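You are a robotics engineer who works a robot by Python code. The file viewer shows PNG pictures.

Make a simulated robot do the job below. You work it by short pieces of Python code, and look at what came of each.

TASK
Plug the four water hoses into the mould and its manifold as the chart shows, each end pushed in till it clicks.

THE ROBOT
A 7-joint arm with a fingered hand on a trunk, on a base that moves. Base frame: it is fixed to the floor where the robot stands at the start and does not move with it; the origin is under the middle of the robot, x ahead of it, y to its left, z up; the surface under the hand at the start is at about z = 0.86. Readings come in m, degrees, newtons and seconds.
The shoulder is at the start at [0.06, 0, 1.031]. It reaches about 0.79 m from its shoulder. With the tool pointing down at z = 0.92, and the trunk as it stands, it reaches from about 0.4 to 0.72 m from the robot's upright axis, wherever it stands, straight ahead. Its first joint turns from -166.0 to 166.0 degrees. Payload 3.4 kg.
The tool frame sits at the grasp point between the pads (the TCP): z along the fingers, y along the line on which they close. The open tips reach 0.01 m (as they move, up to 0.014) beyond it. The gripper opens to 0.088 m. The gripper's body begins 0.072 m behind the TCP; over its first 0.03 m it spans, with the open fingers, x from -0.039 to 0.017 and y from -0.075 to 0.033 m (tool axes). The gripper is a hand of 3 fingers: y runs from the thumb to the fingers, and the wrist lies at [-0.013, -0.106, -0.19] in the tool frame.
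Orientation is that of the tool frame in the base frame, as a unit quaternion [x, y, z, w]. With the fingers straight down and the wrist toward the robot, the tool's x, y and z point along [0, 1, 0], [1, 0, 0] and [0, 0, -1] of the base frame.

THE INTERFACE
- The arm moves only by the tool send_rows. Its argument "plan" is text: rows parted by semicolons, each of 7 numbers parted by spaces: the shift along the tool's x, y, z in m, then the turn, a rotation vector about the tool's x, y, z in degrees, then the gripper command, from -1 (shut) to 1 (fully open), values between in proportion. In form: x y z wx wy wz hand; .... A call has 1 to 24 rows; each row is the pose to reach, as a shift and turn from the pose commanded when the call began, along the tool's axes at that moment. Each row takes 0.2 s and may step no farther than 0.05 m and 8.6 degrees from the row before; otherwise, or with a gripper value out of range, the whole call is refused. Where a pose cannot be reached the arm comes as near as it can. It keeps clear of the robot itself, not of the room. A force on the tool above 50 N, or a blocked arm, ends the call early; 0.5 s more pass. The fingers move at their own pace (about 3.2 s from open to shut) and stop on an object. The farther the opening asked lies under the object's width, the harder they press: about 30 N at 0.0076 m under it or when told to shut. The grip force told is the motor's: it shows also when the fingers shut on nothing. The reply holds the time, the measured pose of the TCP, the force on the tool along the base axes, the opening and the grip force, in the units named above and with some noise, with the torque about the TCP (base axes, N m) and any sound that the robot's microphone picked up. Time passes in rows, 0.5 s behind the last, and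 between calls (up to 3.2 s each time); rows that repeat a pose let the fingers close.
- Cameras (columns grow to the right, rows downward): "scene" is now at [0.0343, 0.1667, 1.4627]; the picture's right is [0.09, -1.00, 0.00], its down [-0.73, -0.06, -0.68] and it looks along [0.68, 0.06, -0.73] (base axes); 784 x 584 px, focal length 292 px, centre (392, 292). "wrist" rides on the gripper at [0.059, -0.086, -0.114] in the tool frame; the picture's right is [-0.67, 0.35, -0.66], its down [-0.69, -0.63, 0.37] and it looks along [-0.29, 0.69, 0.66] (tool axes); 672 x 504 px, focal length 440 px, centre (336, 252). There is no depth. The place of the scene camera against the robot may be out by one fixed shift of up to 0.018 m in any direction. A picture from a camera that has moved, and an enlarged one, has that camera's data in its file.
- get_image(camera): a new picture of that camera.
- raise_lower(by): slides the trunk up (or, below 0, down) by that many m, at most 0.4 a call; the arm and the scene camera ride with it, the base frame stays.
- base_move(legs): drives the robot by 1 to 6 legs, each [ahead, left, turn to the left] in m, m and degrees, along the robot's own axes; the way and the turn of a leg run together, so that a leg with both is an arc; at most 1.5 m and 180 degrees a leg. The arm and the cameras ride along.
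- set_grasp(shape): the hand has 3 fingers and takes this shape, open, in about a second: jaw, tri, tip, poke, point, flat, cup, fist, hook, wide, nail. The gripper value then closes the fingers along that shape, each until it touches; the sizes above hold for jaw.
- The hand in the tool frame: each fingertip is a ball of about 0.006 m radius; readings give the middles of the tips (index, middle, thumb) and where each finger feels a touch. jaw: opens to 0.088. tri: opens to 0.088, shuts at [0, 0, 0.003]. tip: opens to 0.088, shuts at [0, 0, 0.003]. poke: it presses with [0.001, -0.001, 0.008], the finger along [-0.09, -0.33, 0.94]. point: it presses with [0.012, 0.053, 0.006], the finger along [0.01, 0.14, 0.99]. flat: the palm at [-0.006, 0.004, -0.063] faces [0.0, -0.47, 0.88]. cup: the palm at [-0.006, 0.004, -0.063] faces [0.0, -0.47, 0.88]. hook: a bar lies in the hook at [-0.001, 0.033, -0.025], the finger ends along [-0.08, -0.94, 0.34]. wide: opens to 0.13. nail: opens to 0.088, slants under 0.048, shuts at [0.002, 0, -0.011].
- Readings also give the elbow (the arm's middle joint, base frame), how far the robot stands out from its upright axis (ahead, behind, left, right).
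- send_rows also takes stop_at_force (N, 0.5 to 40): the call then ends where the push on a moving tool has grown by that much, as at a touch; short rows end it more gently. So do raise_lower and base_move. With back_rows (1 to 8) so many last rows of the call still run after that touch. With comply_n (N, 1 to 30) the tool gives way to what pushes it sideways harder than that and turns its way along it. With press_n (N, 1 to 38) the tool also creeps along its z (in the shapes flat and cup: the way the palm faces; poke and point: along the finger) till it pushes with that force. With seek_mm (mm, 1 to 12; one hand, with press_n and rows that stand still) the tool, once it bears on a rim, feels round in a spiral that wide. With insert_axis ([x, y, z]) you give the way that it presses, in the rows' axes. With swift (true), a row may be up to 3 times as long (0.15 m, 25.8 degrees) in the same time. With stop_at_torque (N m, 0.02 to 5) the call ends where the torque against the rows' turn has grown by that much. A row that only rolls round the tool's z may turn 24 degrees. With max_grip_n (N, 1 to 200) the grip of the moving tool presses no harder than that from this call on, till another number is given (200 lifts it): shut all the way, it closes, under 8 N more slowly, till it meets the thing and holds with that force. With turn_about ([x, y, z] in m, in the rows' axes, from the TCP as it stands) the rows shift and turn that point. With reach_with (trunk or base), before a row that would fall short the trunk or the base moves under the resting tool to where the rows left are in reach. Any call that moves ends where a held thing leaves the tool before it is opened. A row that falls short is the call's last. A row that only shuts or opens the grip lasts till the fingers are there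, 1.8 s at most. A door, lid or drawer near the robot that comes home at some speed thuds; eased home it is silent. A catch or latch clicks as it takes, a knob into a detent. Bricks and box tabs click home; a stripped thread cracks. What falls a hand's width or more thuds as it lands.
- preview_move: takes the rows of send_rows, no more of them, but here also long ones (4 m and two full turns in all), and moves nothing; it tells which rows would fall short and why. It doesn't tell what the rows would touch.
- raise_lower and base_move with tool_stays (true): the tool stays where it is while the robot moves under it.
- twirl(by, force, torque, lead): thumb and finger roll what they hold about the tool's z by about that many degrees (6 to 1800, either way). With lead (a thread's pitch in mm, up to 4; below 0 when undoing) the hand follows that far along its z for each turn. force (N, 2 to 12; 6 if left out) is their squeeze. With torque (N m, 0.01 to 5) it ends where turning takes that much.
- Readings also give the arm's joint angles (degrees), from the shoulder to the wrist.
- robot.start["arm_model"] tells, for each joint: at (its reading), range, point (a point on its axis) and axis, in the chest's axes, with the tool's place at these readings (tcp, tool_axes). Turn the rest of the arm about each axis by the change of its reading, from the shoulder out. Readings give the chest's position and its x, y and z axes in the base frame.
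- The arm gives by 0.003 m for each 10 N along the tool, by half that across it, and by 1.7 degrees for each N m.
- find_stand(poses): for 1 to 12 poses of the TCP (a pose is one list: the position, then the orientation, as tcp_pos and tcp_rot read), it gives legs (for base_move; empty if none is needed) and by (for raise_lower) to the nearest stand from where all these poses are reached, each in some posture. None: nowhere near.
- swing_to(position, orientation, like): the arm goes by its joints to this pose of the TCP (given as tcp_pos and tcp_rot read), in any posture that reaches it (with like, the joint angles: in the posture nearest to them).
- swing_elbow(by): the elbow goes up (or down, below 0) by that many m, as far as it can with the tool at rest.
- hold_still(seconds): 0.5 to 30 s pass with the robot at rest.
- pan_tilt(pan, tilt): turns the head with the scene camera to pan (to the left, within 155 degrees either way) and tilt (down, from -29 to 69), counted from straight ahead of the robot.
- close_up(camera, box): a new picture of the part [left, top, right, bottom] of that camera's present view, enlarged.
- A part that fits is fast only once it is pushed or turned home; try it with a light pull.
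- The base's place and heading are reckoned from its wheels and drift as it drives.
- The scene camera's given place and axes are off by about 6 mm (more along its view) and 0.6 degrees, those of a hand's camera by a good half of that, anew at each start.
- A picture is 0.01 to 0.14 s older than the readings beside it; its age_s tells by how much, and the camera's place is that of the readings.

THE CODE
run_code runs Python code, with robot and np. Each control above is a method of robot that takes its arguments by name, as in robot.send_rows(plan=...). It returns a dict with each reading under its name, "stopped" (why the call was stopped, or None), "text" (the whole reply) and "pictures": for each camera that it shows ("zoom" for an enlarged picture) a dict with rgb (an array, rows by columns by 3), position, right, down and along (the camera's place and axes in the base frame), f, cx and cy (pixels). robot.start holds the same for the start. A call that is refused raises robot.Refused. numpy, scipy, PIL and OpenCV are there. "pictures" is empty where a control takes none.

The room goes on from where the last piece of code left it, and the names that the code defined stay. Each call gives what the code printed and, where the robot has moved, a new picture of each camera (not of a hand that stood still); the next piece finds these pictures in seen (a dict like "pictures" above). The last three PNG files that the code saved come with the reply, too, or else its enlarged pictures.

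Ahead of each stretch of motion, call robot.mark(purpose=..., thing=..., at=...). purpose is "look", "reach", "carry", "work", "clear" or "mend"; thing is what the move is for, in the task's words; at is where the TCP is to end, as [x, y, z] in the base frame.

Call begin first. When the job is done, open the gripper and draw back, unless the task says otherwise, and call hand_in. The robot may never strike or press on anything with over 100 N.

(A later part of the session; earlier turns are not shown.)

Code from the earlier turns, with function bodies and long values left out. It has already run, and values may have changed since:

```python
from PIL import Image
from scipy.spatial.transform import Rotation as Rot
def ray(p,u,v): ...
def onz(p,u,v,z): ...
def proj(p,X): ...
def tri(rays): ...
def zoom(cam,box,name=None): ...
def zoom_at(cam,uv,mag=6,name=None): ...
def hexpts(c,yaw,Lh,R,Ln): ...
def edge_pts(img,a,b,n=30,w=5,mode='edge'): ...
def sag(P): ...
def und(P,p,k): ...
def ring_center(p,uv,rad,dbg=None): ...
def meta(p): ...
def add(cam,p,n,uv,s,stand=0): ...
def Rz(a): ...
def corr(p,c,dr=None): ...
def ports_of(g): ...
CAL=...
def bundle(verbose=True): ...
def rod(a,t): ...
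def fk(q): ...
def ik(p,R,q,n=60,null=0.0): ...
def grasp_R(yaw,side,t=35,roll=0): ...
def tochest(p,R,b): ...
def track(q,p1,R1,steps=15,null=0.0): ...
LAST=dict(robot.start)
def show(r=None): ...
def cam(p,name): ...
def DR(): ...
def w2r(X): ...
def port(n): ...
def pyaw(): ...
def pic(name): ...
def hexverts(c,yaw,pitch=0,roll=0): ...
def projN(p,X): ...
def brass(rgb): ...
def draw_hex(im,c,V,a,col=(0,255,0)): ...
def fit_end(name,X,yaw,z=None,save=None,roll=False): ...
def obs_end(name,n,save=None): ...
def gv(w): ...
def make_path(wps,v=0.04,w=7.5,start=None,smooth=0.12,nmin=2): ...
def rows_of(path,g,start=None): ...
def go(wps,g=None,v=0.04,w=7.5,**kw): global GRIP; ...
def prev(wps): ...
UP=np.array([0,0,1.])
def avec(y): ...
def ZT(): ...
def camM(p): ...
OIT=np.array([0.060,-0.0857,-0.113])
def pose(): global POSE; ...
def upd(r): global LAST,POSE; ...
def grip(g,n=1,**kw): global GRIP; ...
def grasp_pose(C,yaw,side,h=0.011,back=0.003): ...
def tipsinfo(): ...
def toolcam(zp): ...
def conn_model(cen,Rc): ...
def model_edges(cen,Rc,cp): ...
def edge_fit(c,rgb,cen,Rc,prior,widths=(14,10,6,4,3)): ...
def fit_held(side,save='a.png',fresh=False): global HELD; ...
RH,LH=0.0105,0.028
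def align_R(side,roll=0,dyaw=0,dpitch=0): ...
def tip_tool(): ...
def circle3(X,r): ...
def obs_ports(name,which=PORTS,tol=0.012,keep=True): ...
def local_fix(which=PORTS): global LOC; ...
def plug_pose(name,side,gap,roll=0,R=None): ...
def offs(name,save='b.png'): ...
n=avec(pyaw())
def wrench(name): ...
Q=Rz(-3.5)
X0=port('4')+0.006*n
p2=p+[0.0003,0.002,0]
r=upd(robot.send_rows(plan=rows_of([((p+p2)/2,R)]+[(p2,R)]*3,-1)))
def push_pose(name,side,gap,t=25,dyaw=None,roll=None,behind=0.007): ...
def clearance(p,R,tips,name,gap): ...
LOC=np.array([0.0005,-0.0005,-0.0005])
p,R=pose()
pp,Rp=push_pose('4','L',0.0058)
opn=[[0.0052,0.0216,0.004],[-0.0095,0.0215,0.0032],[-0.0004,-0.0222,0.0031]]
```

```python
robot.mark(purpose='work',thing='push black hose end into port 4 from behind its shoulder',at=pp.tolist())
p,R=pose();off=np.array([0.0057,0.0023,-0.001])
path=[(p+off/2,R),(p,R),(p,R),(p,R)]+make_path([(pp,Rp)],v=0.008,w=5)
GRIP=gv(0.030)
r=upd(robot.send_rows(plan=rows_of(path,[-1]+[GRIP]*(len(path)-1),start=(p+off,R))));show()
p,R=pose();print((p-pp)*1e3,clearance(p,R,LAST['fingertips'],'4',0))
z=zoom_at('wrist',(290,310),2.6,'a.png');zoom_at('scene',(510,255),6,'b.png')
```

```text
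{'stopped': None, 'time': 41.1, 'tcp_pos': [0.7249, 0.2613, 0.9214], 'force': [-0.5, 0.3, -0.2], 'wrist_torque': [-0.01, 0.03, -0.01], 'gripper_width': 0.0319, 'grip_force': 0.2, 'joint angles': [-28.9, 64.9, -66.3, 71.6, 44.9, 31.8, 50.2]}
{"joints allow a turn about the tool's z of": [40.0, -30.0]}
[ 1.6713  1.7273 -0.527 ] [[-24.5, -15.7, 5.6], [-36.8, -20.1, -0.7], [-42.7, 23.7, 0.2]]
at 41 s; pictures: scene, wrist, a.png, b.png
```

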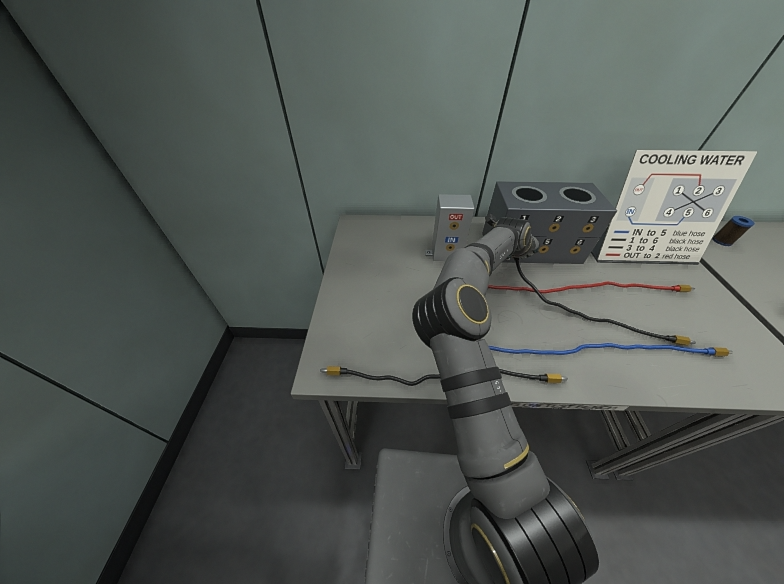

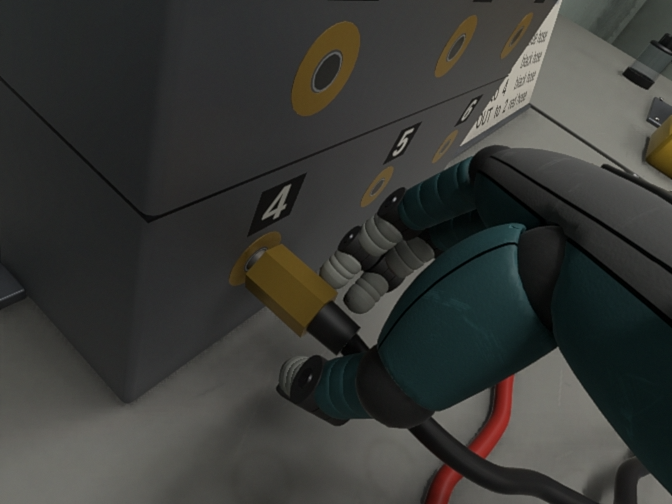

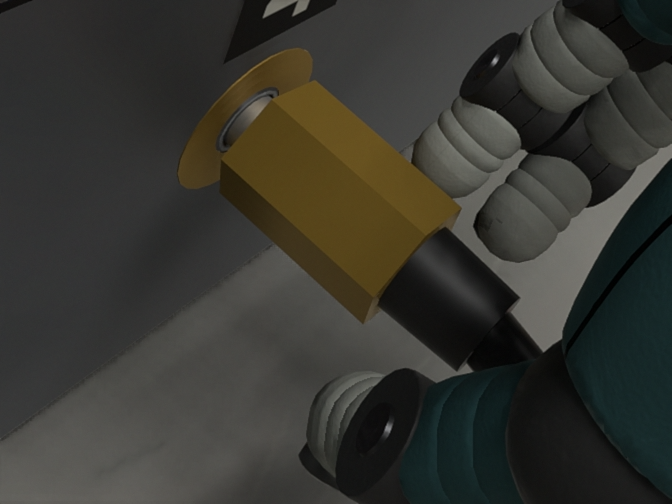

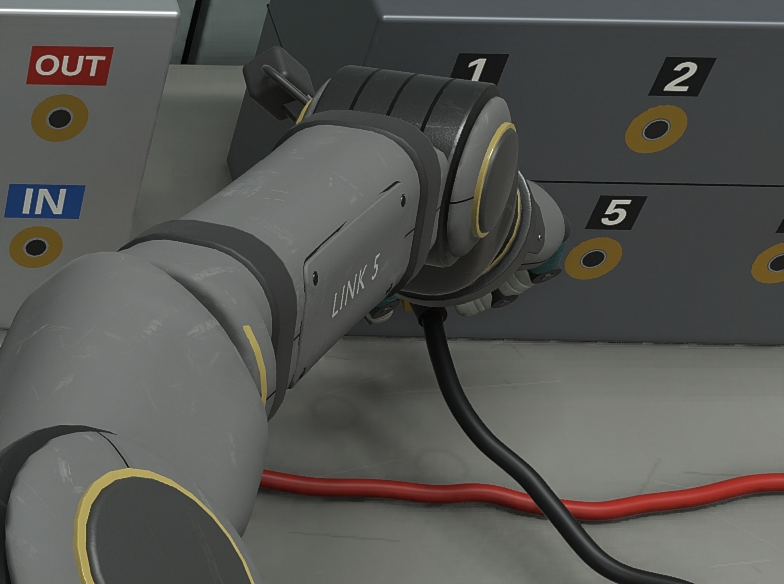

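```python
def fit_plugged(name,gap0=0.005,save='a.png',camera='wrist'):
    n=avec(pyaw());X0=port(name)+(LOC if camera=='wrist' else 0);c0=X0-n*(gap0+LH/2)
    zp=zoom_at(camera,proj(cam(pic(camera),camera),c0),2.8 if camera=='wrist' else 6);c=cam(zp,camera)
    def prior(cen,Rc):
        a=Rc[:,0];q=cen+a*((X0-cen)@a);return np.r_[(q-X0)/0.0005,(q-X0)/0.0005,(a-n)/0.05]
    res=max((edge_fit(c,zp['rgb'],X0-n*(g+LH/2),Rz(pyaw())@rod([1,0,0],np.radians(ro)),prior) for ro in (0,15,30,45) for g in (gap0,gap0-0.003)),key=lambda r:r[2])
    cen,Rc,sc,Us=res;im=zp['rgb'].copy();draw_hex(im,c,*conn_model(cen,Rc))
    Image.fromarray(np.hstack([im,zp['rgb']])).save(save);Q=Rz(pyaw())
    gap=(X0-cen)@n-LH/2;e=Rot.from_matrix(Q.T@Rc).as_euler('ZYX',degrees=True)
    print('plugged',name,'score',sc,len(Us),'gap mm %.1f'%(gap*1e3),'centre',(Q.T@(cen-X0)*1e3).round(1),'ypr',e.round(1))
    p,R=pose();print(' tips rel shoulder centre',[(Q.T@(p+R@f-cen+Rc[:,0]*LH/2)*1e3).round(1).tolist() for f in LAST['fingertips']])
    return cen,Rc,gap
local_fix(['1','2','3','5','6']);cen,Rc,gap=fit_plugged('4')
```

```text
local ['1', '5', '6'] [ 1.4 -0.7 -1. ] res [-0.  -0.7  0.   0.9  0.3  0.9]
plugged 4 score 142 144 gap mm 3.7 centre [-17.7  -0.9  -0.2] ypr [ 1.8 -0.8 12.9]
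 tips rel shoulder centre [[6.3, -14.1, 6.6], [-6.0, -18.5, 0.3], [-11.9, 25.3, 1.2]]
at 41 s; pictures: a.png
```

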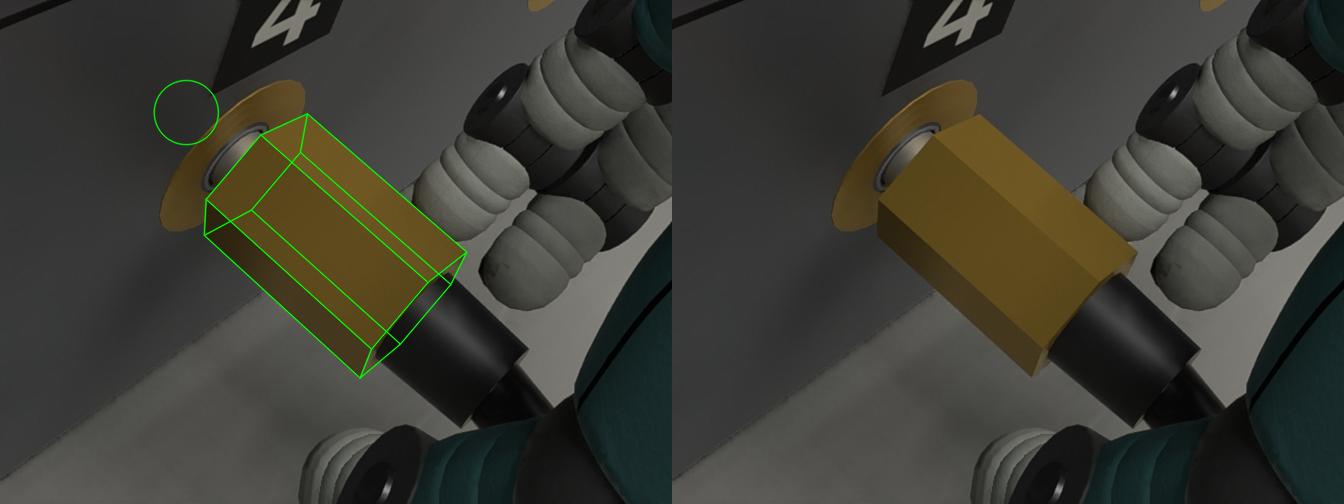

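```python
p,R=pose();Q=Rz(pyaw());p2=p+Q@[0.001,-0.003,-0.0012]
GRIP=-1;r=upd(robot.send_rows(plan=rows_of([(p2,R)]*5,[gv(0.03)]+[-1]*4)));show();wrench('4');print(r['fingertips'])
z=zoom_at('wrist',(290,310),2.6,'b.png')
p,R=pose()
r=go([(p+0.014*n,R)],v=0.003,stop_at_force=32);print(r['text']);wrench('4')
local_fix(['1','2','3','5','6']);cen,Rc,gap=fit_plugged('4')
```

```text
{'stopped': None, 'time': 43.4, 'tcp_pos': [0.7267, 0.2573, 0.9186], 'force': [-1.5, 0.2, 0.4], 'wrist_torque': [0.0, -0.02, -0.03], 'gripper_width': 0.0103, 'grip_force': 20.4, 'joint angles': [-28.1, 65.1, -66.0, 70.9, 45.0, 31.8, 50.0]}
{'mean force': [-0.78, -0.7, 0.61], 'touch': [[0.004, 0.0098, 0.0035], [-0.0074, 0.005, 0.0041], [0.0, -0.0066, 0.0029]], "joints allow a turn about the tool's z of": [40.0, -30.0]}
on plug: F [ 0.8  0.7 -0.6] M about socket [ 0.001 -0.003  0.005]
[[0.0041, 0.0126, 0.0021], [-0.0078, 0.0081, 0.004], [0.0011, -0.0101, 0.0016]]
7 rows; miss mm [-6.5 -2.1  3.9] deg [-0.1  0.2 -0.4]
{'stopped': None, 'time': 45.4, 'tcp_pos': [0.7325, 0.2544, 0.9225], 'force': [-17.7, -3.5, 4.3], 'wrist_torque': [-0.07, 0.13, -0.07], 'gripper_width': 0.0071, 'grip_force': 30.1, 'joint angles': [-26.0, 67.3, -66.7, 66.0, 44.3, 34.5, 52.6]}
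{'touch': [[0.0044, 0.0072, 0.0028], [-0.0057, 0.0047, 0.0075], [-0.0013, -0.0079, 0.0035]], "joints allow a turn about the tool's z of": [30.0, -30.0], 'heard': 'snap'}
time: 45.4
tcp_pos: [0.7325, 0.2544, 0.9225]
tcp_rot: [0.962, 0.183, 0.204, 0.004]
force: [-17.7, -3.5, 4.3]
wrist_torque: [-0.07, 0.13, -0.07]
gripper_width: 0.0071
grip_force: 30.1
shape: jaw
fingertips: [[0.003, 0.0089, 0.0026], [-0.0079, 0.006, 0.0035], [-0.0013, -0.0112, 0.0022]]
touch: [[0.0044, 0.0072, 0.0028], [-0.0057, 0.0047, 0.0075], [-0.0013, -0.0079, 0.0035]]
joint angles: [-26.0, 67.3, -66.7, 66.0, 44.3, 34.5, 52.6]
elbow: [0.3386, 0.4789, 1.1191]
joints allow a turn about the tool's z of: [30.0, -30.0]
trunk travel left (down, up): [-0.504, 0.086]
robot x, y, heading: [0.0456, 0.3989, -0.2]
stands out: [0.707, 0.245, 0.249, 0.249]
chest position: [0.0395, 0.3989, 1.0306]
chest axes: [[1.0, -0.0008, 0.0027], [0.0008, 1.0, -0.0002], [-0.0027, 0.0002, 1.0]]
head pan, tilt: [4.9, 47.3]
heard: snap
on plug: F [17.9  2.4 -4.3] M about socket [ 0.064 -0.165  0.059]
local ['1', '5'] [ 1.9 -0.8  0.1] res [ 0.1 -0.5  0.1  1.5]
plugged 4 score 127 140 gap mm -1.9 centre [-12.1  -0.7  -0.3] ypr [ 1.5 -1.2  8.1]
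 tips rel shoulder centre [[3.1, -9.5, 6.3], [-6.9, -10.0, 1.0], [-6.8, 8.4, 3.3]]
at 45 s; pictures: scene, wrist, b.png, a.png
```

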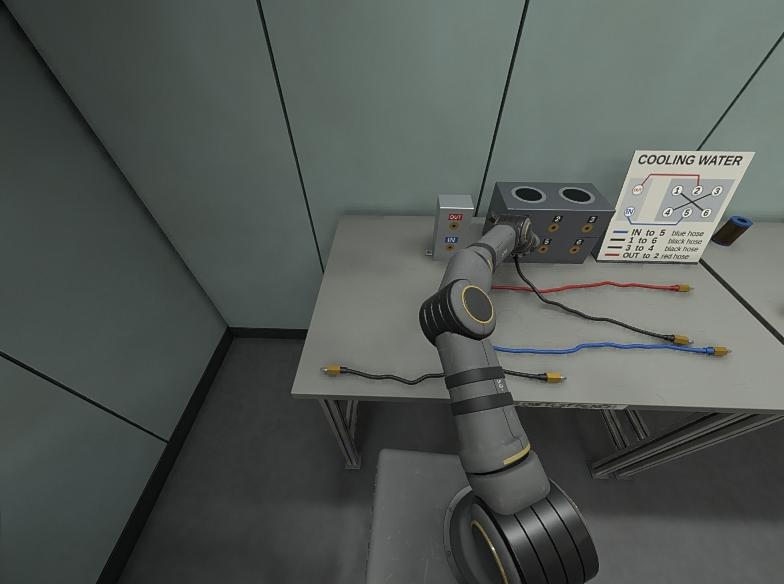

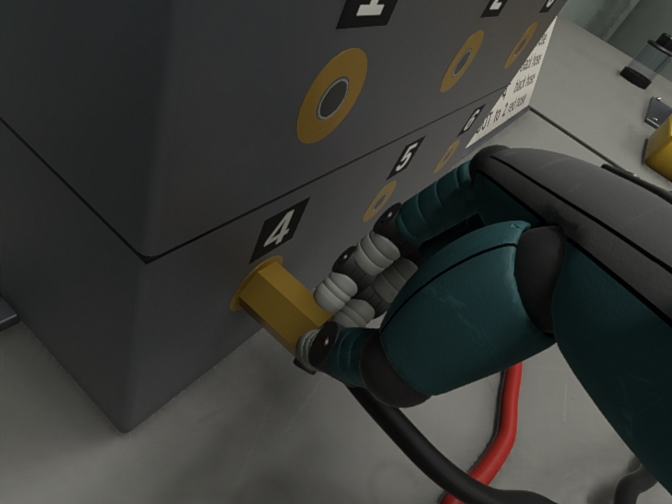

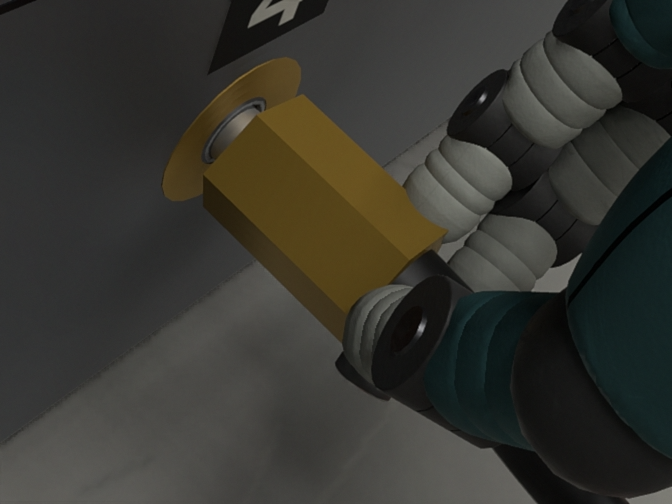

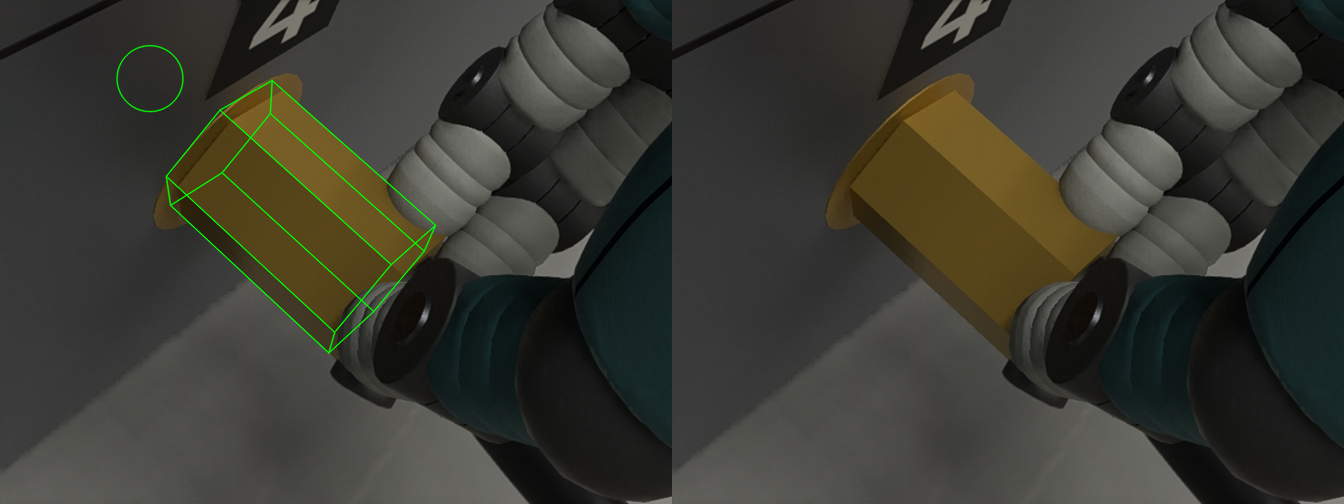

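```python
def rel(d,nrows=4,g=None,hold=2,**kw):
    p,R=pose();path=[(p+np.array(d)*k/nrows,R) for k in range(1,nrows+1)];path+=[path[-1]]*hold
    r=upd(robot.send_rows(plan=rows_of(path,GRIP if g is None else g),**kw));show();return r
robot.mark(purpose='work',thing='light pull on the black hose end in port 4',at=(pose()[0]-0.004*n).tolist())
r=rel(-0.013*n);wrench('4')
z=zoom_at('wrist',(280,300),3.5,'a.png')
```

```text
{'stopped': None, 'time': 46.9, 'tcp_pos': [0.7283, 0.2561, 0.9226], 'force': [2.3, -3.5, 6.4], 'wrist_torque': [-0.03, -0.06, -0.03], 'gripper_width': 0.0043, 'grip_force': 30.1, 'joint angles': [-27.8, 65.2, -66.0, 70.2, 44.6, 31.9, 50.6]}
{'mean force': [2.53, -2.77, 6.07], 'touch': [[0.0061, 0.0097, 0.0052], [-0.0092, 0.0029, 0.0053], [0.0009, -0.0064, 0.0058]], "joints allow a turn about the tool's z of": [40.0, -30.0]}
on plug: F [-2.4  2.9 -6.1] M about socket [ 0.025 -0.186 -0.084]
at 47 s; pictures: scene, wrist, a.png
```

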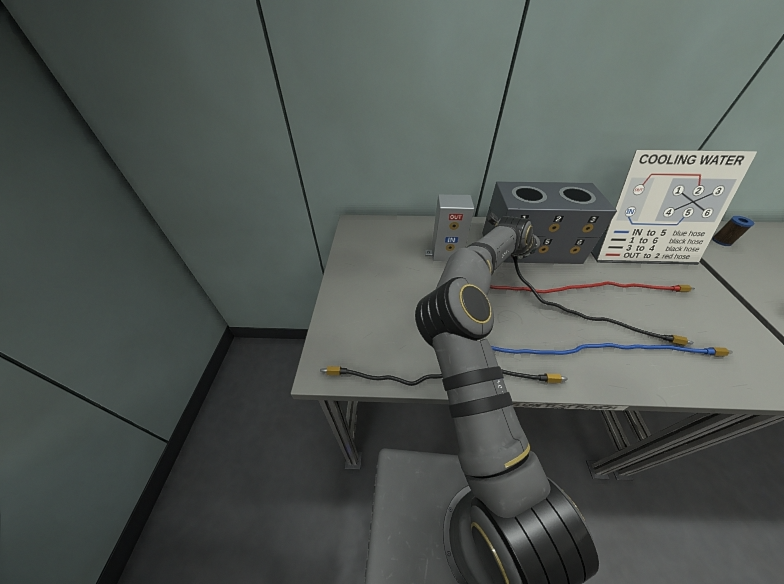

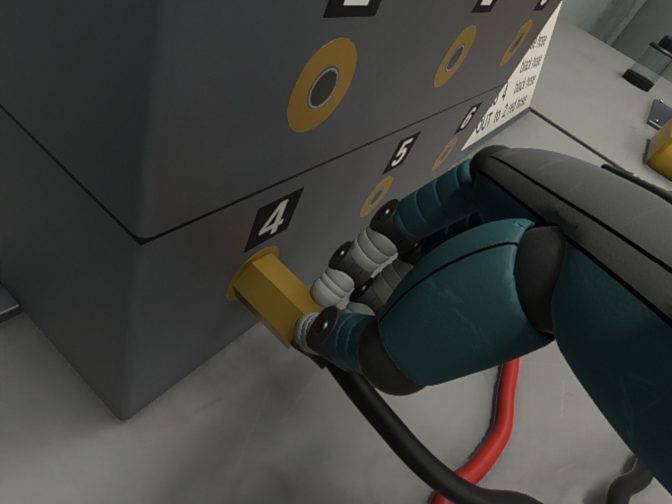

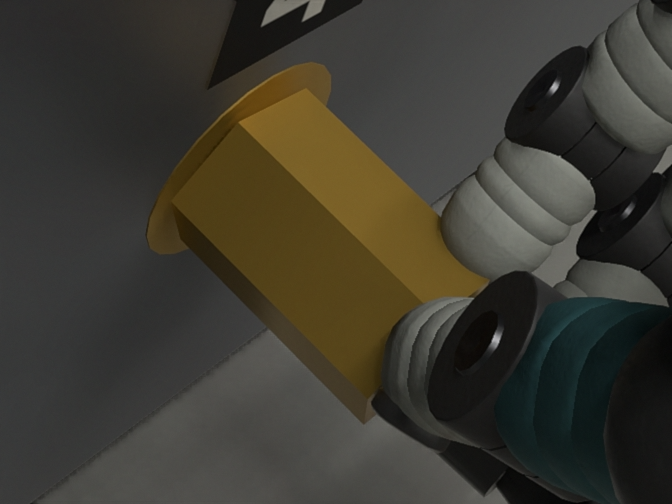

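```python
TT,RO=17,2
C=w2r(CAL['free']['e0bluL']);yaw=92.6;print(C)
pg,Rg=grasp_pose(C,yaw,'L',h=0.009);p,R=pose()
out=(p-0.045*R[:,2],R)
r=prev([out,(pg+UP*0.04,Rg),(pg,Rg)])
r=prev([out,(pg+UP*0.04,Rg),(pg,Rg),(pg+UP*0.05,Rg),(port('IN')-0.05*n,grasp_R(pyaw()-5,'L',25)),(port('IN')-0.018*n,grasp_R(pyaw()-5,'L',25))])
b=[*LAST['chest position'][:2],0,LAST['chest position'][2]]
q=np.array(LAST['joint angles'])
for tp in [(pg,Rg),(port('IN')-0.018*n,grasp_R(pyaw()-5,'L',25)),(port('IN')-0.018*n,grasp_R(pyaw()-8,'L',34)),(port('OUT')-0.018*n,grasp_R(pyaw()-8,'L',34))]:
    q,e,ps=track(q,*tochest(*tp,b),steps=8,null=0.2);print(q.round(0),round(e,4),np.linalg.norm(ps[5]-ps[1]).round(3))
```

```text
[0.4497 0.4253 0.871 ]
14 every row is in reach
fingertips at the last pose, as now bent (base frame): [[0.458, 0.428, 0.869], [0.455, 0.414, 0.863], [0.441, 0.425, 0.869]]
29 every row is in reach
fingertips at the last pose, as now bent (base frame): [[0.734, 0.429, 0.913], [0.721, 0.433, 0.905], [0.732, 0.446, 0.914]]
[ 94.  26.  84. 144. -22.  -1.   7.] 0.0001 0.244
[ -2.  68.  39.  39. 100. -82. -47.] 0.0001 0.561
[  1.  63.  39.  52.  94. -78. -31.] 0.0 0.544
[  0.  59.  42.  45.  96. -84. -40.] 0.0001 0.554
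at 47 s; pictures: scene, wrist
```

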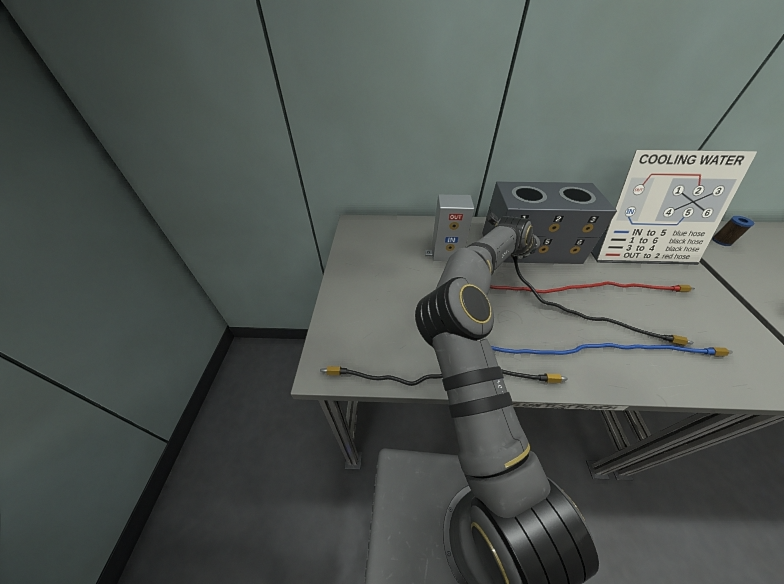

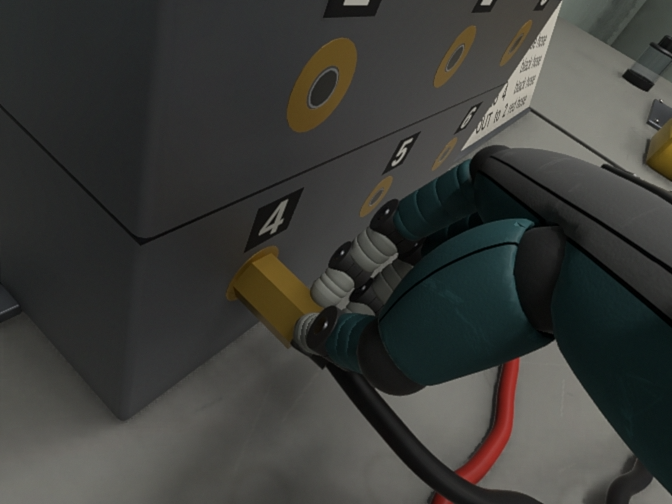

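```python
def release(thing,w=0.030):
    global GRIP
    p,R=pose();robot.mark(purpose='clear',thing=thing,at=(p-0.04*R[:,2]).tolist());GRIP=gv(w)
    path=[(p-k*R[:,2],R) for k in (0.0005,0.001,0.002,0.005,0.013,0.026,0.04)]
    r=upd(robot.send_rows(plan=rows_of(path,GRIP)));show()
release('black hose end in port 4')
robot.mark(purpose='reach',thing='left end of the blue hose',at=pg.tolist())
p,R=pose()
r=go([(pg+UP*0.075+[0.03,-0.015,0],grasp_R(yaw-6,'L',TT,RO)),(pg+UP*0.04,Rg)],v=0.035,w=7)
```

```text
{'stopped': None, 'time': 51.0, 'tcp_pos': [0.7105, 0.253, 0.9555], 'force': [0.5, 0.5, 0.1], 'wrist_torque': [0.01, 0.03, -0.01], 'gripper_width': 0.0298, 'grip_force': 0.0, 'joint angles': [-30.6, 59.1, -67.7, 75.4, 42.8, 32.6, 47.6]}
{"joints allow a turn about the tool's z of": [40.0, -30.0]}
13 rows; miss mm [ 0.9 -1.1  3.1] deg [0.  0.3 0.1]
{'stopped': None, 'time': 54.2, 'tcp_pos': [0.4509, 0.4213, 0.9133], 'force': [0.8, -0.2, 0.8], 'wrist_torque': [-0.02, -0.03, -0.01], 'gripper_width': 0.0298, 'grip_force': 0.0, 'joint angles': [-17.2, -5.9, -28.2, 142.3, 71.2, 20.9, -72.5]}
{"joints allow a turn about the tool's z of": [0.0, -210.0]}
at 54 s; pictures: scene, wrist
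```

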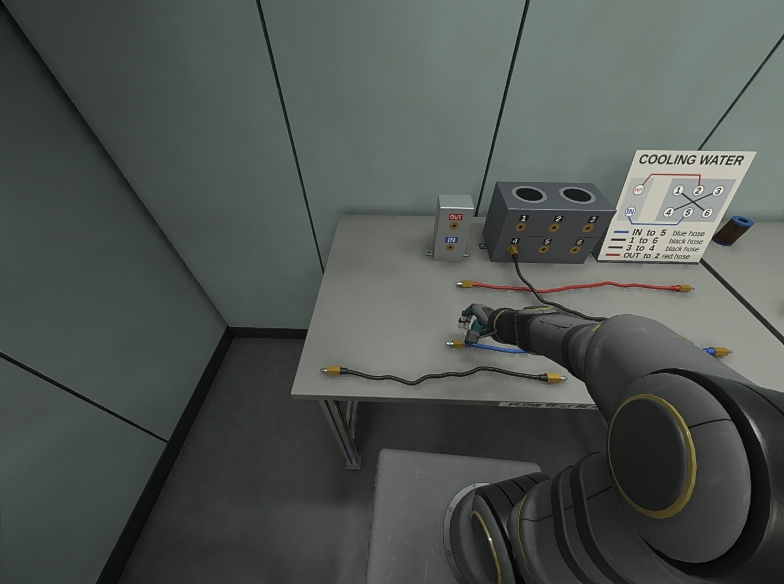

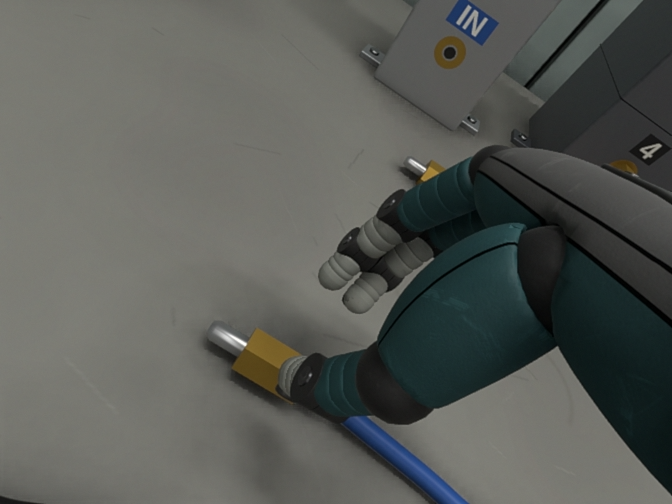

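```python
def refine_end(C,yaw,save='b.png',rolls=(0,),dyaws=(0,)):
    zp=zoom_at('wrist',proj(cam(pic('wrist'),'wrist'),C),3);c=cam(zp,'wrist')
    pr=lambda cen,Rc:np.r_[[(cen[2]-C[2])/0.0007]*3,Rc[2,0]/0.02]
    a=avec(yaw);s_=avec(yaw+90)
    cen,Rc,sc,Us=max((edge_fit(c,zp['rgb'],C+d,Rz(yaw+dy)@rod([1,0,0],np.radians(ro)),pr,widths=(22,14,10,6,4,3)) for d in (0*a,.003*a,-.003*a,.003*s_,-.003*s_) for ro in rolls for dy in dyaws),key=lambda r:r[2])
    im=zp['rgb'].copy();draw_hex(im,c,*conn_model(cen,Rc));Image.fromarray(im).save(save)
    e=Rot.from_matrix(Rc).as_euler('ZYX',degrees=True);print('refined',cen,'shift mm',((cen-C)*1e3).round(1),'ypr',e.round(1),'score',sc,len(Us));return cen,e[0],sc
C1,y1,sc=refine_end(C,yaw)
if sc>50 and np.linalg.norm(C1-C)<0.004:
    C=C1;yaw=(yaw+y1)/2
    pg,Rg=grasp_pose(C,yaw,'L',h=0.005,back=0.003)
    r=go([(pg+UP*0.022,Rg),(pg,Rg)],v=0.005,stop_at_force=6);print(pose()[0]);tipsinfo()
    z=zoom_at('wrist',(290,330),2.5,'a.png')
```

```text
refined [0.452  0.4263 0.8708] shift mm [ 2.2  0.9 -0.2] ypr [93.5  0.3  0.1] score 102 108
12 rows; miss mm [2.7 2.3 5.3] deg [-0.  -0.4  0.3]
{'stopped': "stopped in row 12: the force on the tool changed by as much as was asked; the commanded pose now lies on the row's line, as far along as the tool got", 'time': 57.3, 'tcp_pos': [0.4536, 0.4253, 0.8724], 'force': [-0.3, 0.0, 3.7], 'wrist_torque': [-0.03, -0.08, 0.02], 'gripper_width': 0.0296, 'grip_force': 0.0, 'joint angles': [-17.8, 4.2, -28.8, 143.5, 100.3, 24.4, -101.1]}
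{'touch': [None, [-0.0133, 0.0189, 0.0105], None], "joints allow a turn about the tool's z of": [20.0, -220.0], 'stopped in row 12': "the force on the tool changed by as much as was asked; the commanded pose now lies on the row's line, as far along as the tool got"}
[0.4557 0.4257 0.8721]
tip heights [np.float64(0.0102), np.float64(0.0078), np.float64(0.0088)] touch heights [None, np.float64(-0.001), None]
at 57 s; pictures: scene, wrist, b.png, a.png
```

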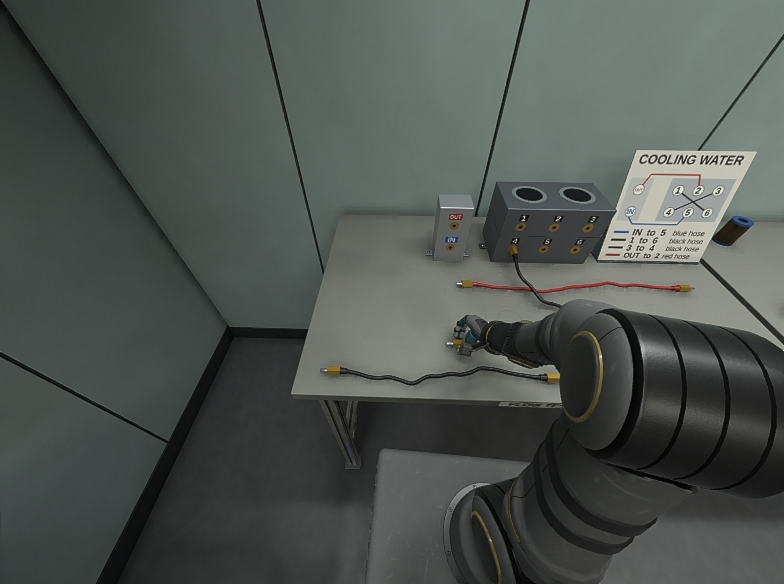

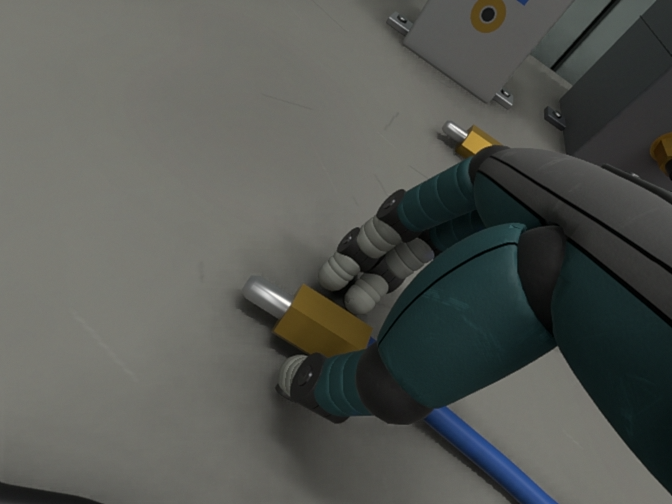

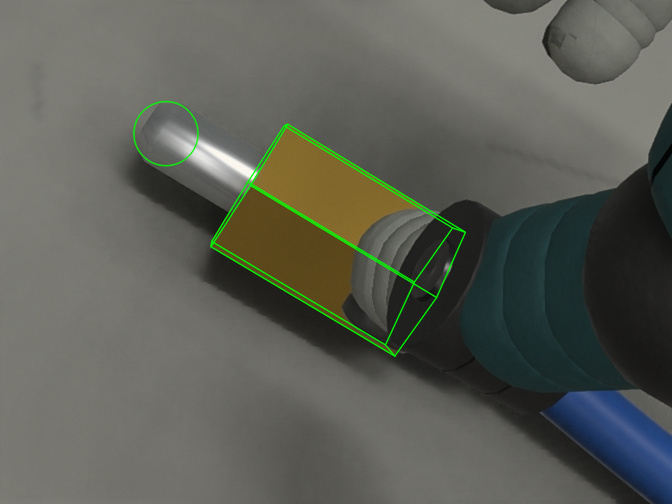

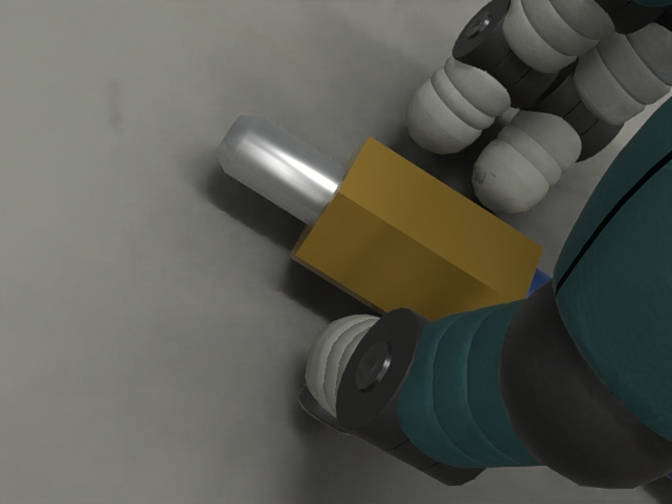

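```python
def close_low(d=(0,0,-0.002)):
    global GRIP
    p,R=pose();r=upd(robot.send_rows(plan=rows_of([(p+d,R)]*6,[GRIP]*2+[-1]*4)));GRIP=-1;show();print(r['fingertips'],pose()[0]);tipsinfo()
close_low((-0.001,-0.001,-0.002));fit_held('L',fresh=True)
```

```text
{'stopped': None, 'time': 60.0, 'tcp_pos': [0.4542, 0.4246, 0.87], 'force': [1.5, -1.0, 6.6], 'wrist_torque': [-0.03, -0.08, -0.01], 'gripper_width': 0.0125, 'grip_force': 29.7, 'joint angles': [-17.5, 4.4, -29.0, 143.6, 100.7, 24.8, -101.9]}
{'mean force': [1.71, 0.53, 7.09], 'touch': [[0.0061, 0.0091, 0.0038], [-0.0098, 0.0086, 0.003], [0.0007, -0.0093, 0.0013]], "joints allow a turn about the tool's z of": [20.0, -220.0]}
[[0.0064, 0.0109, 0.004], [-0.0091, 0.0111, 0.0016], [-0.0001, -0.0134, 0.002]] [0.4539 0.4245 0.871 ]
tip heights [np.float64(0.0095), np.float64(0.0072), np.float64(0.0085)] touch heights [np.float64(0.0095), np.float64(0.0056), np.float64(0.0095)]
held score 140 / 145 cen [ 0.003  -0.0009 -0.0004] axis [ 0.9186 -0.0605  0.3905] yaw 96.4 pitch -6.1
at 60 s; pictures: scene, wrist, a.png
```

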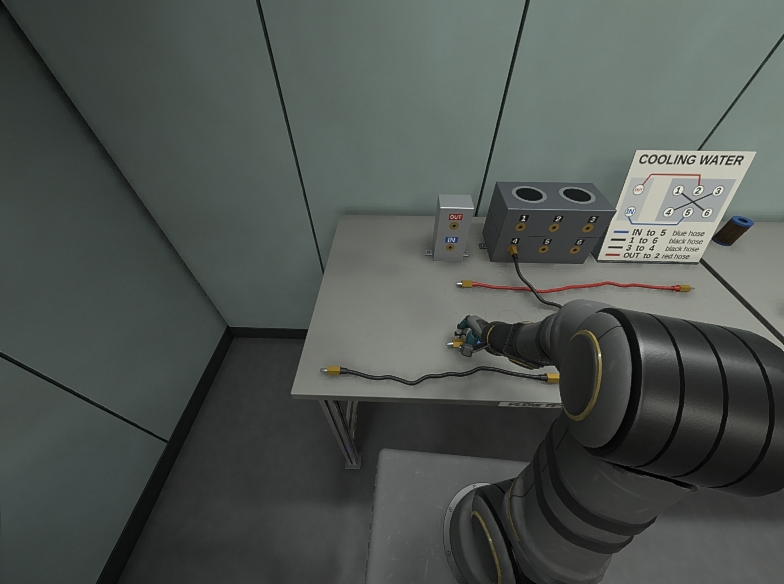

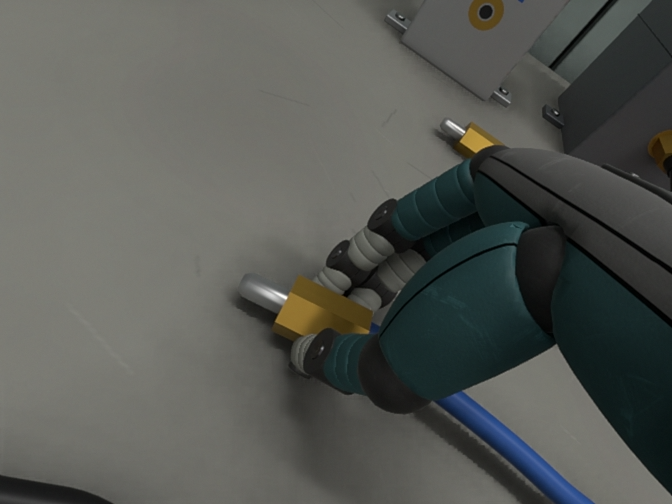

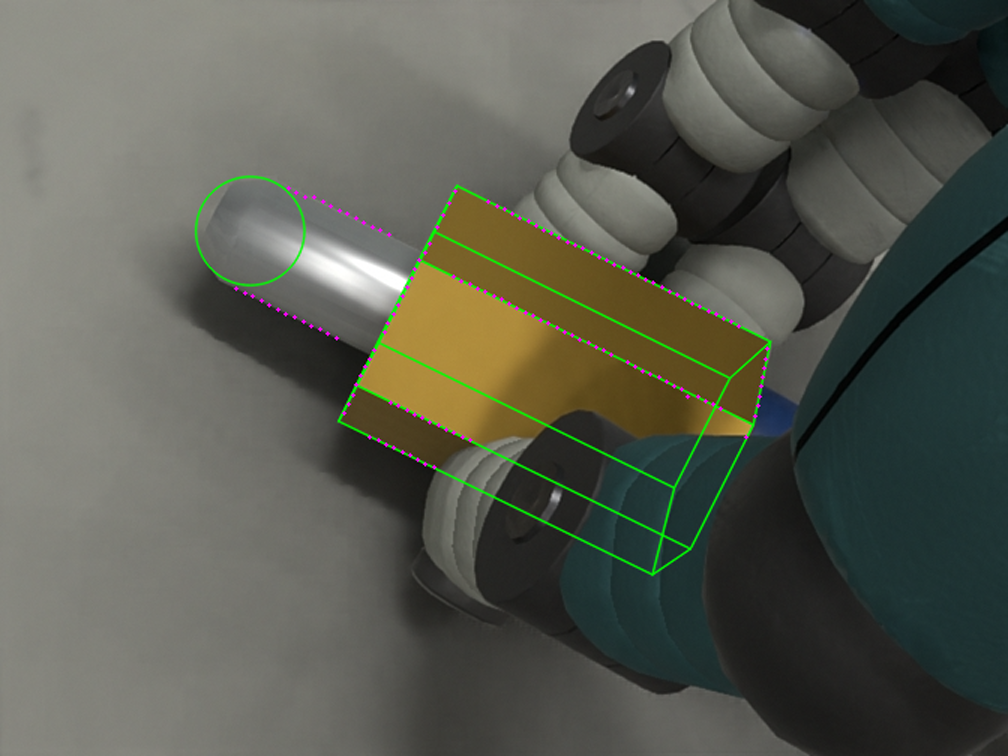

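```python
LOC=np.zeros(3);p,R=pose();tp=plug_pose('IN','L',0.02)
robot.mark(purpose='carry',thing='blue hose end to IN',at=tp[0].tolist())
r=go([(p+UP*0.04+0.02*avec(yaw),R),(np.array([0.57,0.475,0.925]),grasp_R(42,'L',20)),tp],v=0.025,w=7);print(r['fingertips'])
local_fix();fit_held('L',fresh=True);e=offs('IN')
```

```text
18 rows; miss mm [-1.3  2.2 -3.3] deg [-0.1  0.3  0. ]
{'stopped': None, 'time': 65.2, 'tcp_pos': [0.6945, 0.4363, 0.912], 'force': [0.3, 0.4, -0.9], 'wrist_torque': [-0.01, -0.02, -0.02], 'gripper_width': 0.0108, 'grip_force': 20.3, 'joint angles': [-48.5, 84.5, -91.8, 59.7, 51.5, 68.7, 91.6]}
{'touch': [[0.0081, 0.0066, 0.0043], [-0.0084, 0.0075, 0.001], [-0.0009, -0.0099, 0.0011]], "joints allow a turn about the tool's z of": [20.0, -50.0]}
[[0.009, 0.0093, 0.0034], [-0.0091, 0.011, 0.0034], [-0.0022, -0.0124, 0.0023]]
local ['IN'] [2.7 1.3 0.1] res [0.4 0.1]
held score 128 / 129 cen [ 0.0042 -0.0016 -0.0008] axis [ 0.8089 -0.3128  0.4979] yaw 18.5 pitch -8.5
tip - port (in, left, up) mm [-24.3   9.7  -7.3] axis [ 0.9555  0.2555 -0.1472]
at 65 s; pictures: scene, wrist, a.png, b.png
```

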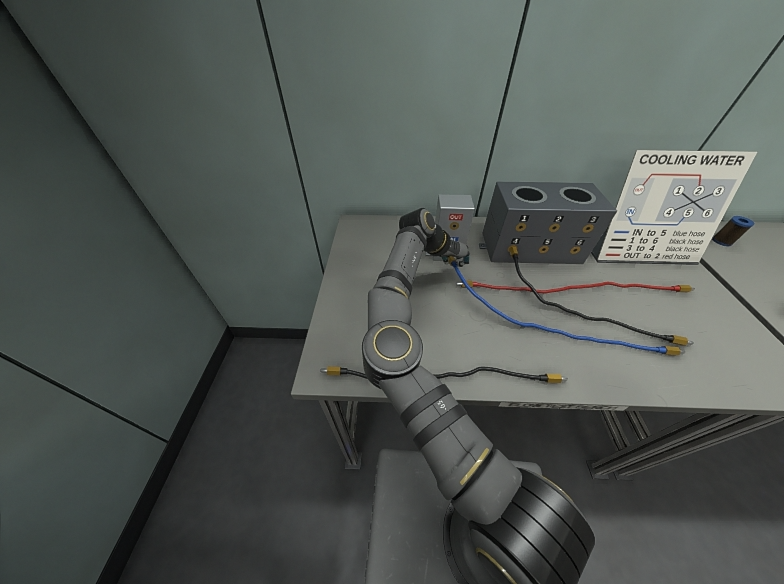

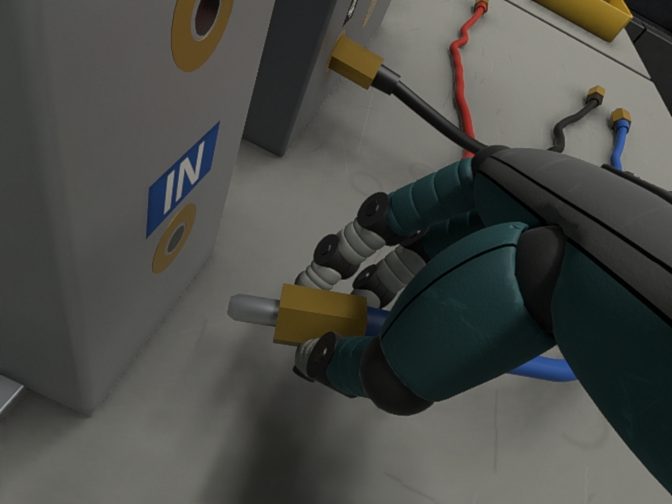

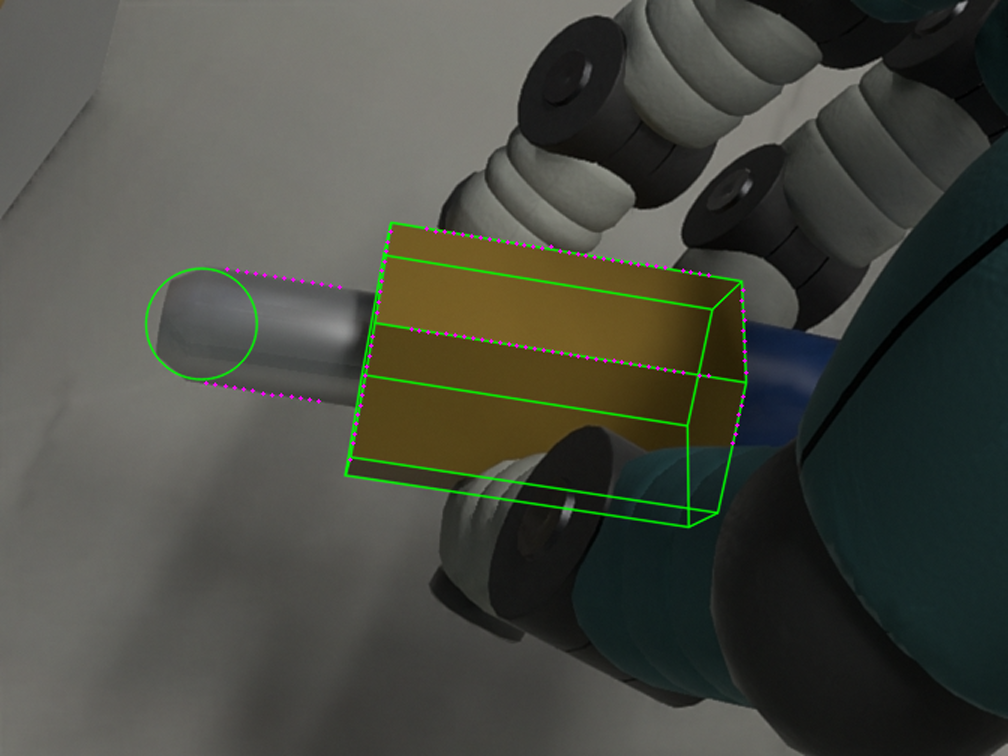

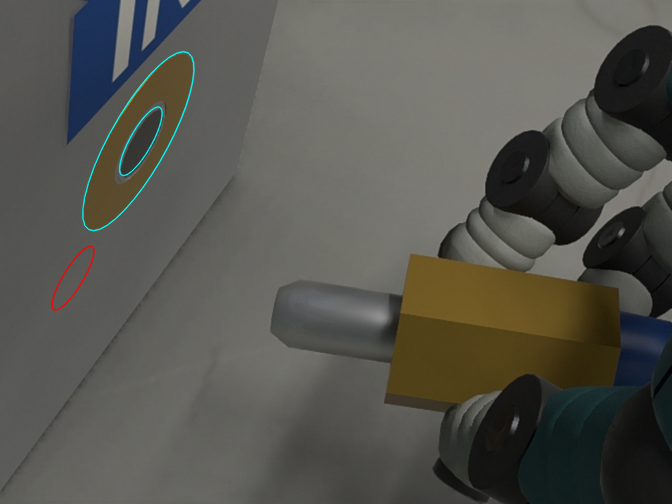

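```python
r=prev([plug_pose('IN','L',0.006),plug_pose('IN','L',-0.016)])
pp,Rp=push_pose('IN','L',0.005)
r=prev([plug_pose('IN','L',0.006),plug_pose('IN','L',-0.012),(pp,Rp),(pp+0.016*n,Rp)])
for tp in (plug_pose('IN','L',-0.016),plug_pose('IN','L',-0.016,roll=-10),(pp+0.016*n,Rp)):
    w_=tp[0]+tp[1]@[-0.013,-0.106,-0.19];print(w_,np.linalg.norm(w_-np.array(LAST['chest position'])-[0.0606,0,0]),'cam',tp[0]+tp[1]@OIT)
zoom_at('scene',(480,280),5,'a.png');
```

```text
5 would fall short: row 5 (row 5: the arm is stretched; short by 0.005 m and 0.0 degrees; no clear posture reaches the last pose from here; it does with the base 0.1 m ahead and 0.0 to the left; it does with the tool turned by [6.0, -13.0, 6.0] degrees about the base axes; with reach_with the robot looks for a place from which the rows are in reach)
fingertips at the last pose, as now bent (base frame): [[0.742, 0.426, 0.917], [0.725, 0.428, 0.906], [0.736, 0.45, 0.911]]
10 every row is in reach
fingertips at the last pose, as now bent (base frame): [[0.744, 0.434, 0.923], [0.728, 0.426, 0.915], [0.725, 0.45, 0.917]]
[0.653  0.5705 1.0685] 0.5772639475486693 cam [0.747  0.5248 1.0412]
[0.6548 0.5421 1.0896] 0.5729626518814769 cam [0.7484 0.5019 1.0538]
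[0.606  0.5227 1.0804] 0.5203133563402557 cam [0.7058 0.5349 1.0408]
at 65 s; pictures: scene, wrist, a.png
```

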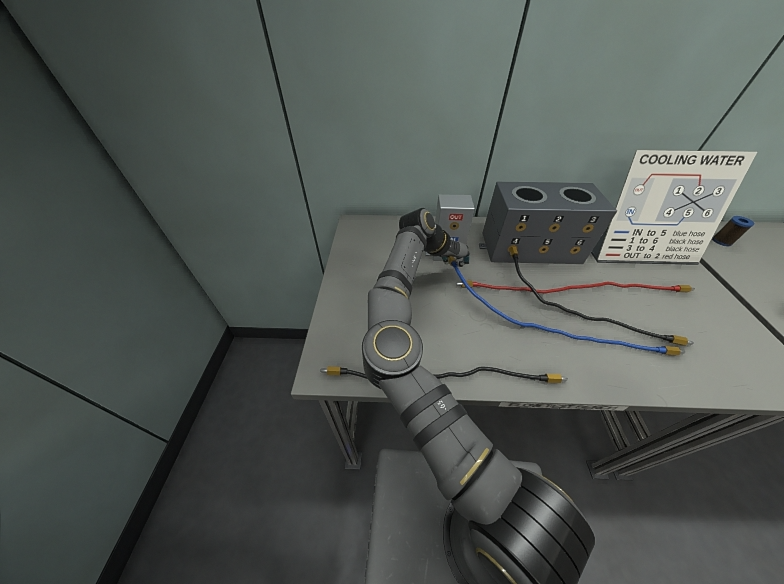

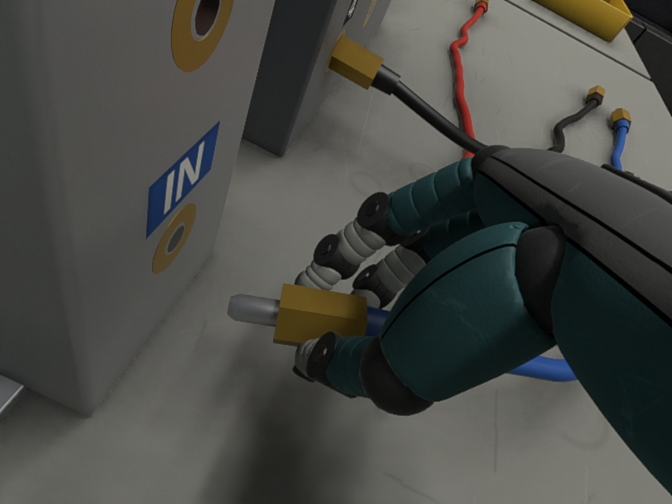

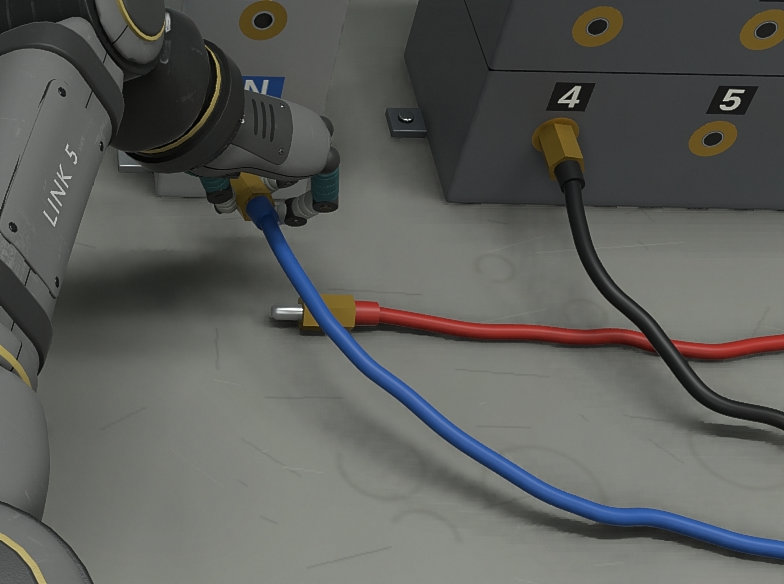

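```python
r=upd(robot.base_move(legs=[[0.07,0,0]],tool_stays=True));STAND=2;show();print(r['robot x, y, heading'],r['chest position'])
obs_ports('scene',['OUT','1','2','3','5','6']);obs_ports('wrist',['IN','OUT']);s=bundle()
local_fix(['IN','OUT']);fit_held('L');e=offs('IN')
```

```text
{'stopped': None, 'time': 67.5, 'tcp_pos': [0.6955, 0.436, 0.9128], 'force': [-0.2, 0.0, -0.4], 'wrist_torque': [0.0, -0.03, -0.01], 'gripper_width': 0.0079, 'grip_force': 21.3, 'joint angles': [-66.1, 83.4, -92.7, 86.7, 52.9, 62.5, 83.5]}
{'touch': [[0.0037, 0.008, 0.0039], [-0.008, 0.0067, 0.0], [-0.0007, -0.0095, 0.0024]]}
[0.1156, 0.397, -0.0] [0.113, 0.4007, 1.0313]
scene OUT err 0.8 mm res 0.29 size 0.99 1.00 True
scene 1 err 0.8 mm res 0.28 size 0.99 1.01 True
scene 2 err 0.7 mm res 0.30 size 0.99 1.01 True
scene 3 err 0.8 mm res 0.30 size 0.99 1.01 True
scene 5 err 0.9 mm res 0.28 size 0.99 1.01 True
scene 6 err 0.9 mm res 0.30 size 1.00 1.01 True
wrist IN err 4.3 mm res 0.59 size 0.99 1.15 True
rms 0.74 max 3.7
scene [ 0.018   0.012  -0.0036 -0.0049 -0.0062 -0.0031] [0.0014 0.0012 0.0006 0.0014 0.0016 0.0017]
wrist [-0.0017  0.003   0.0019 -0.0024  0.      0.0037] [0.0004 0.0007 0.0005 0.0014 0.0013 0.0017]
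g [0.7617 0.1671 0.0573 0.0897 0.9158 0.9908 0.747  0.436  0.9156 0.9903 0.8617] 
  [0.0011 0.0004 0.0027 0.0001 0.0006 0.0006 0.0016 0.0005 0.0008 0.0007 0.0007]
{1: array([-0.0041, -0.0035, -0.0007]), 2: array([-0.0049, -0.006 ,  0.0028]), 0: array([0., 0., 0.])}
local ['IN'] [0.3 0.1 0. ] res [0. 0.]
held score 119 / 136 cen [ 0.0034 -0.0006  0.0008] axis [ 0.7919 -0.341   0.5066] yaw 20.3 pitch -9.3
tip - port (in, left, up) mm [-24.8  10.4  -9.2] axis [ 0.9427  0.2921 -0.1611]
at 68 s; pictures: scene, wrist, a.png, b.png
```

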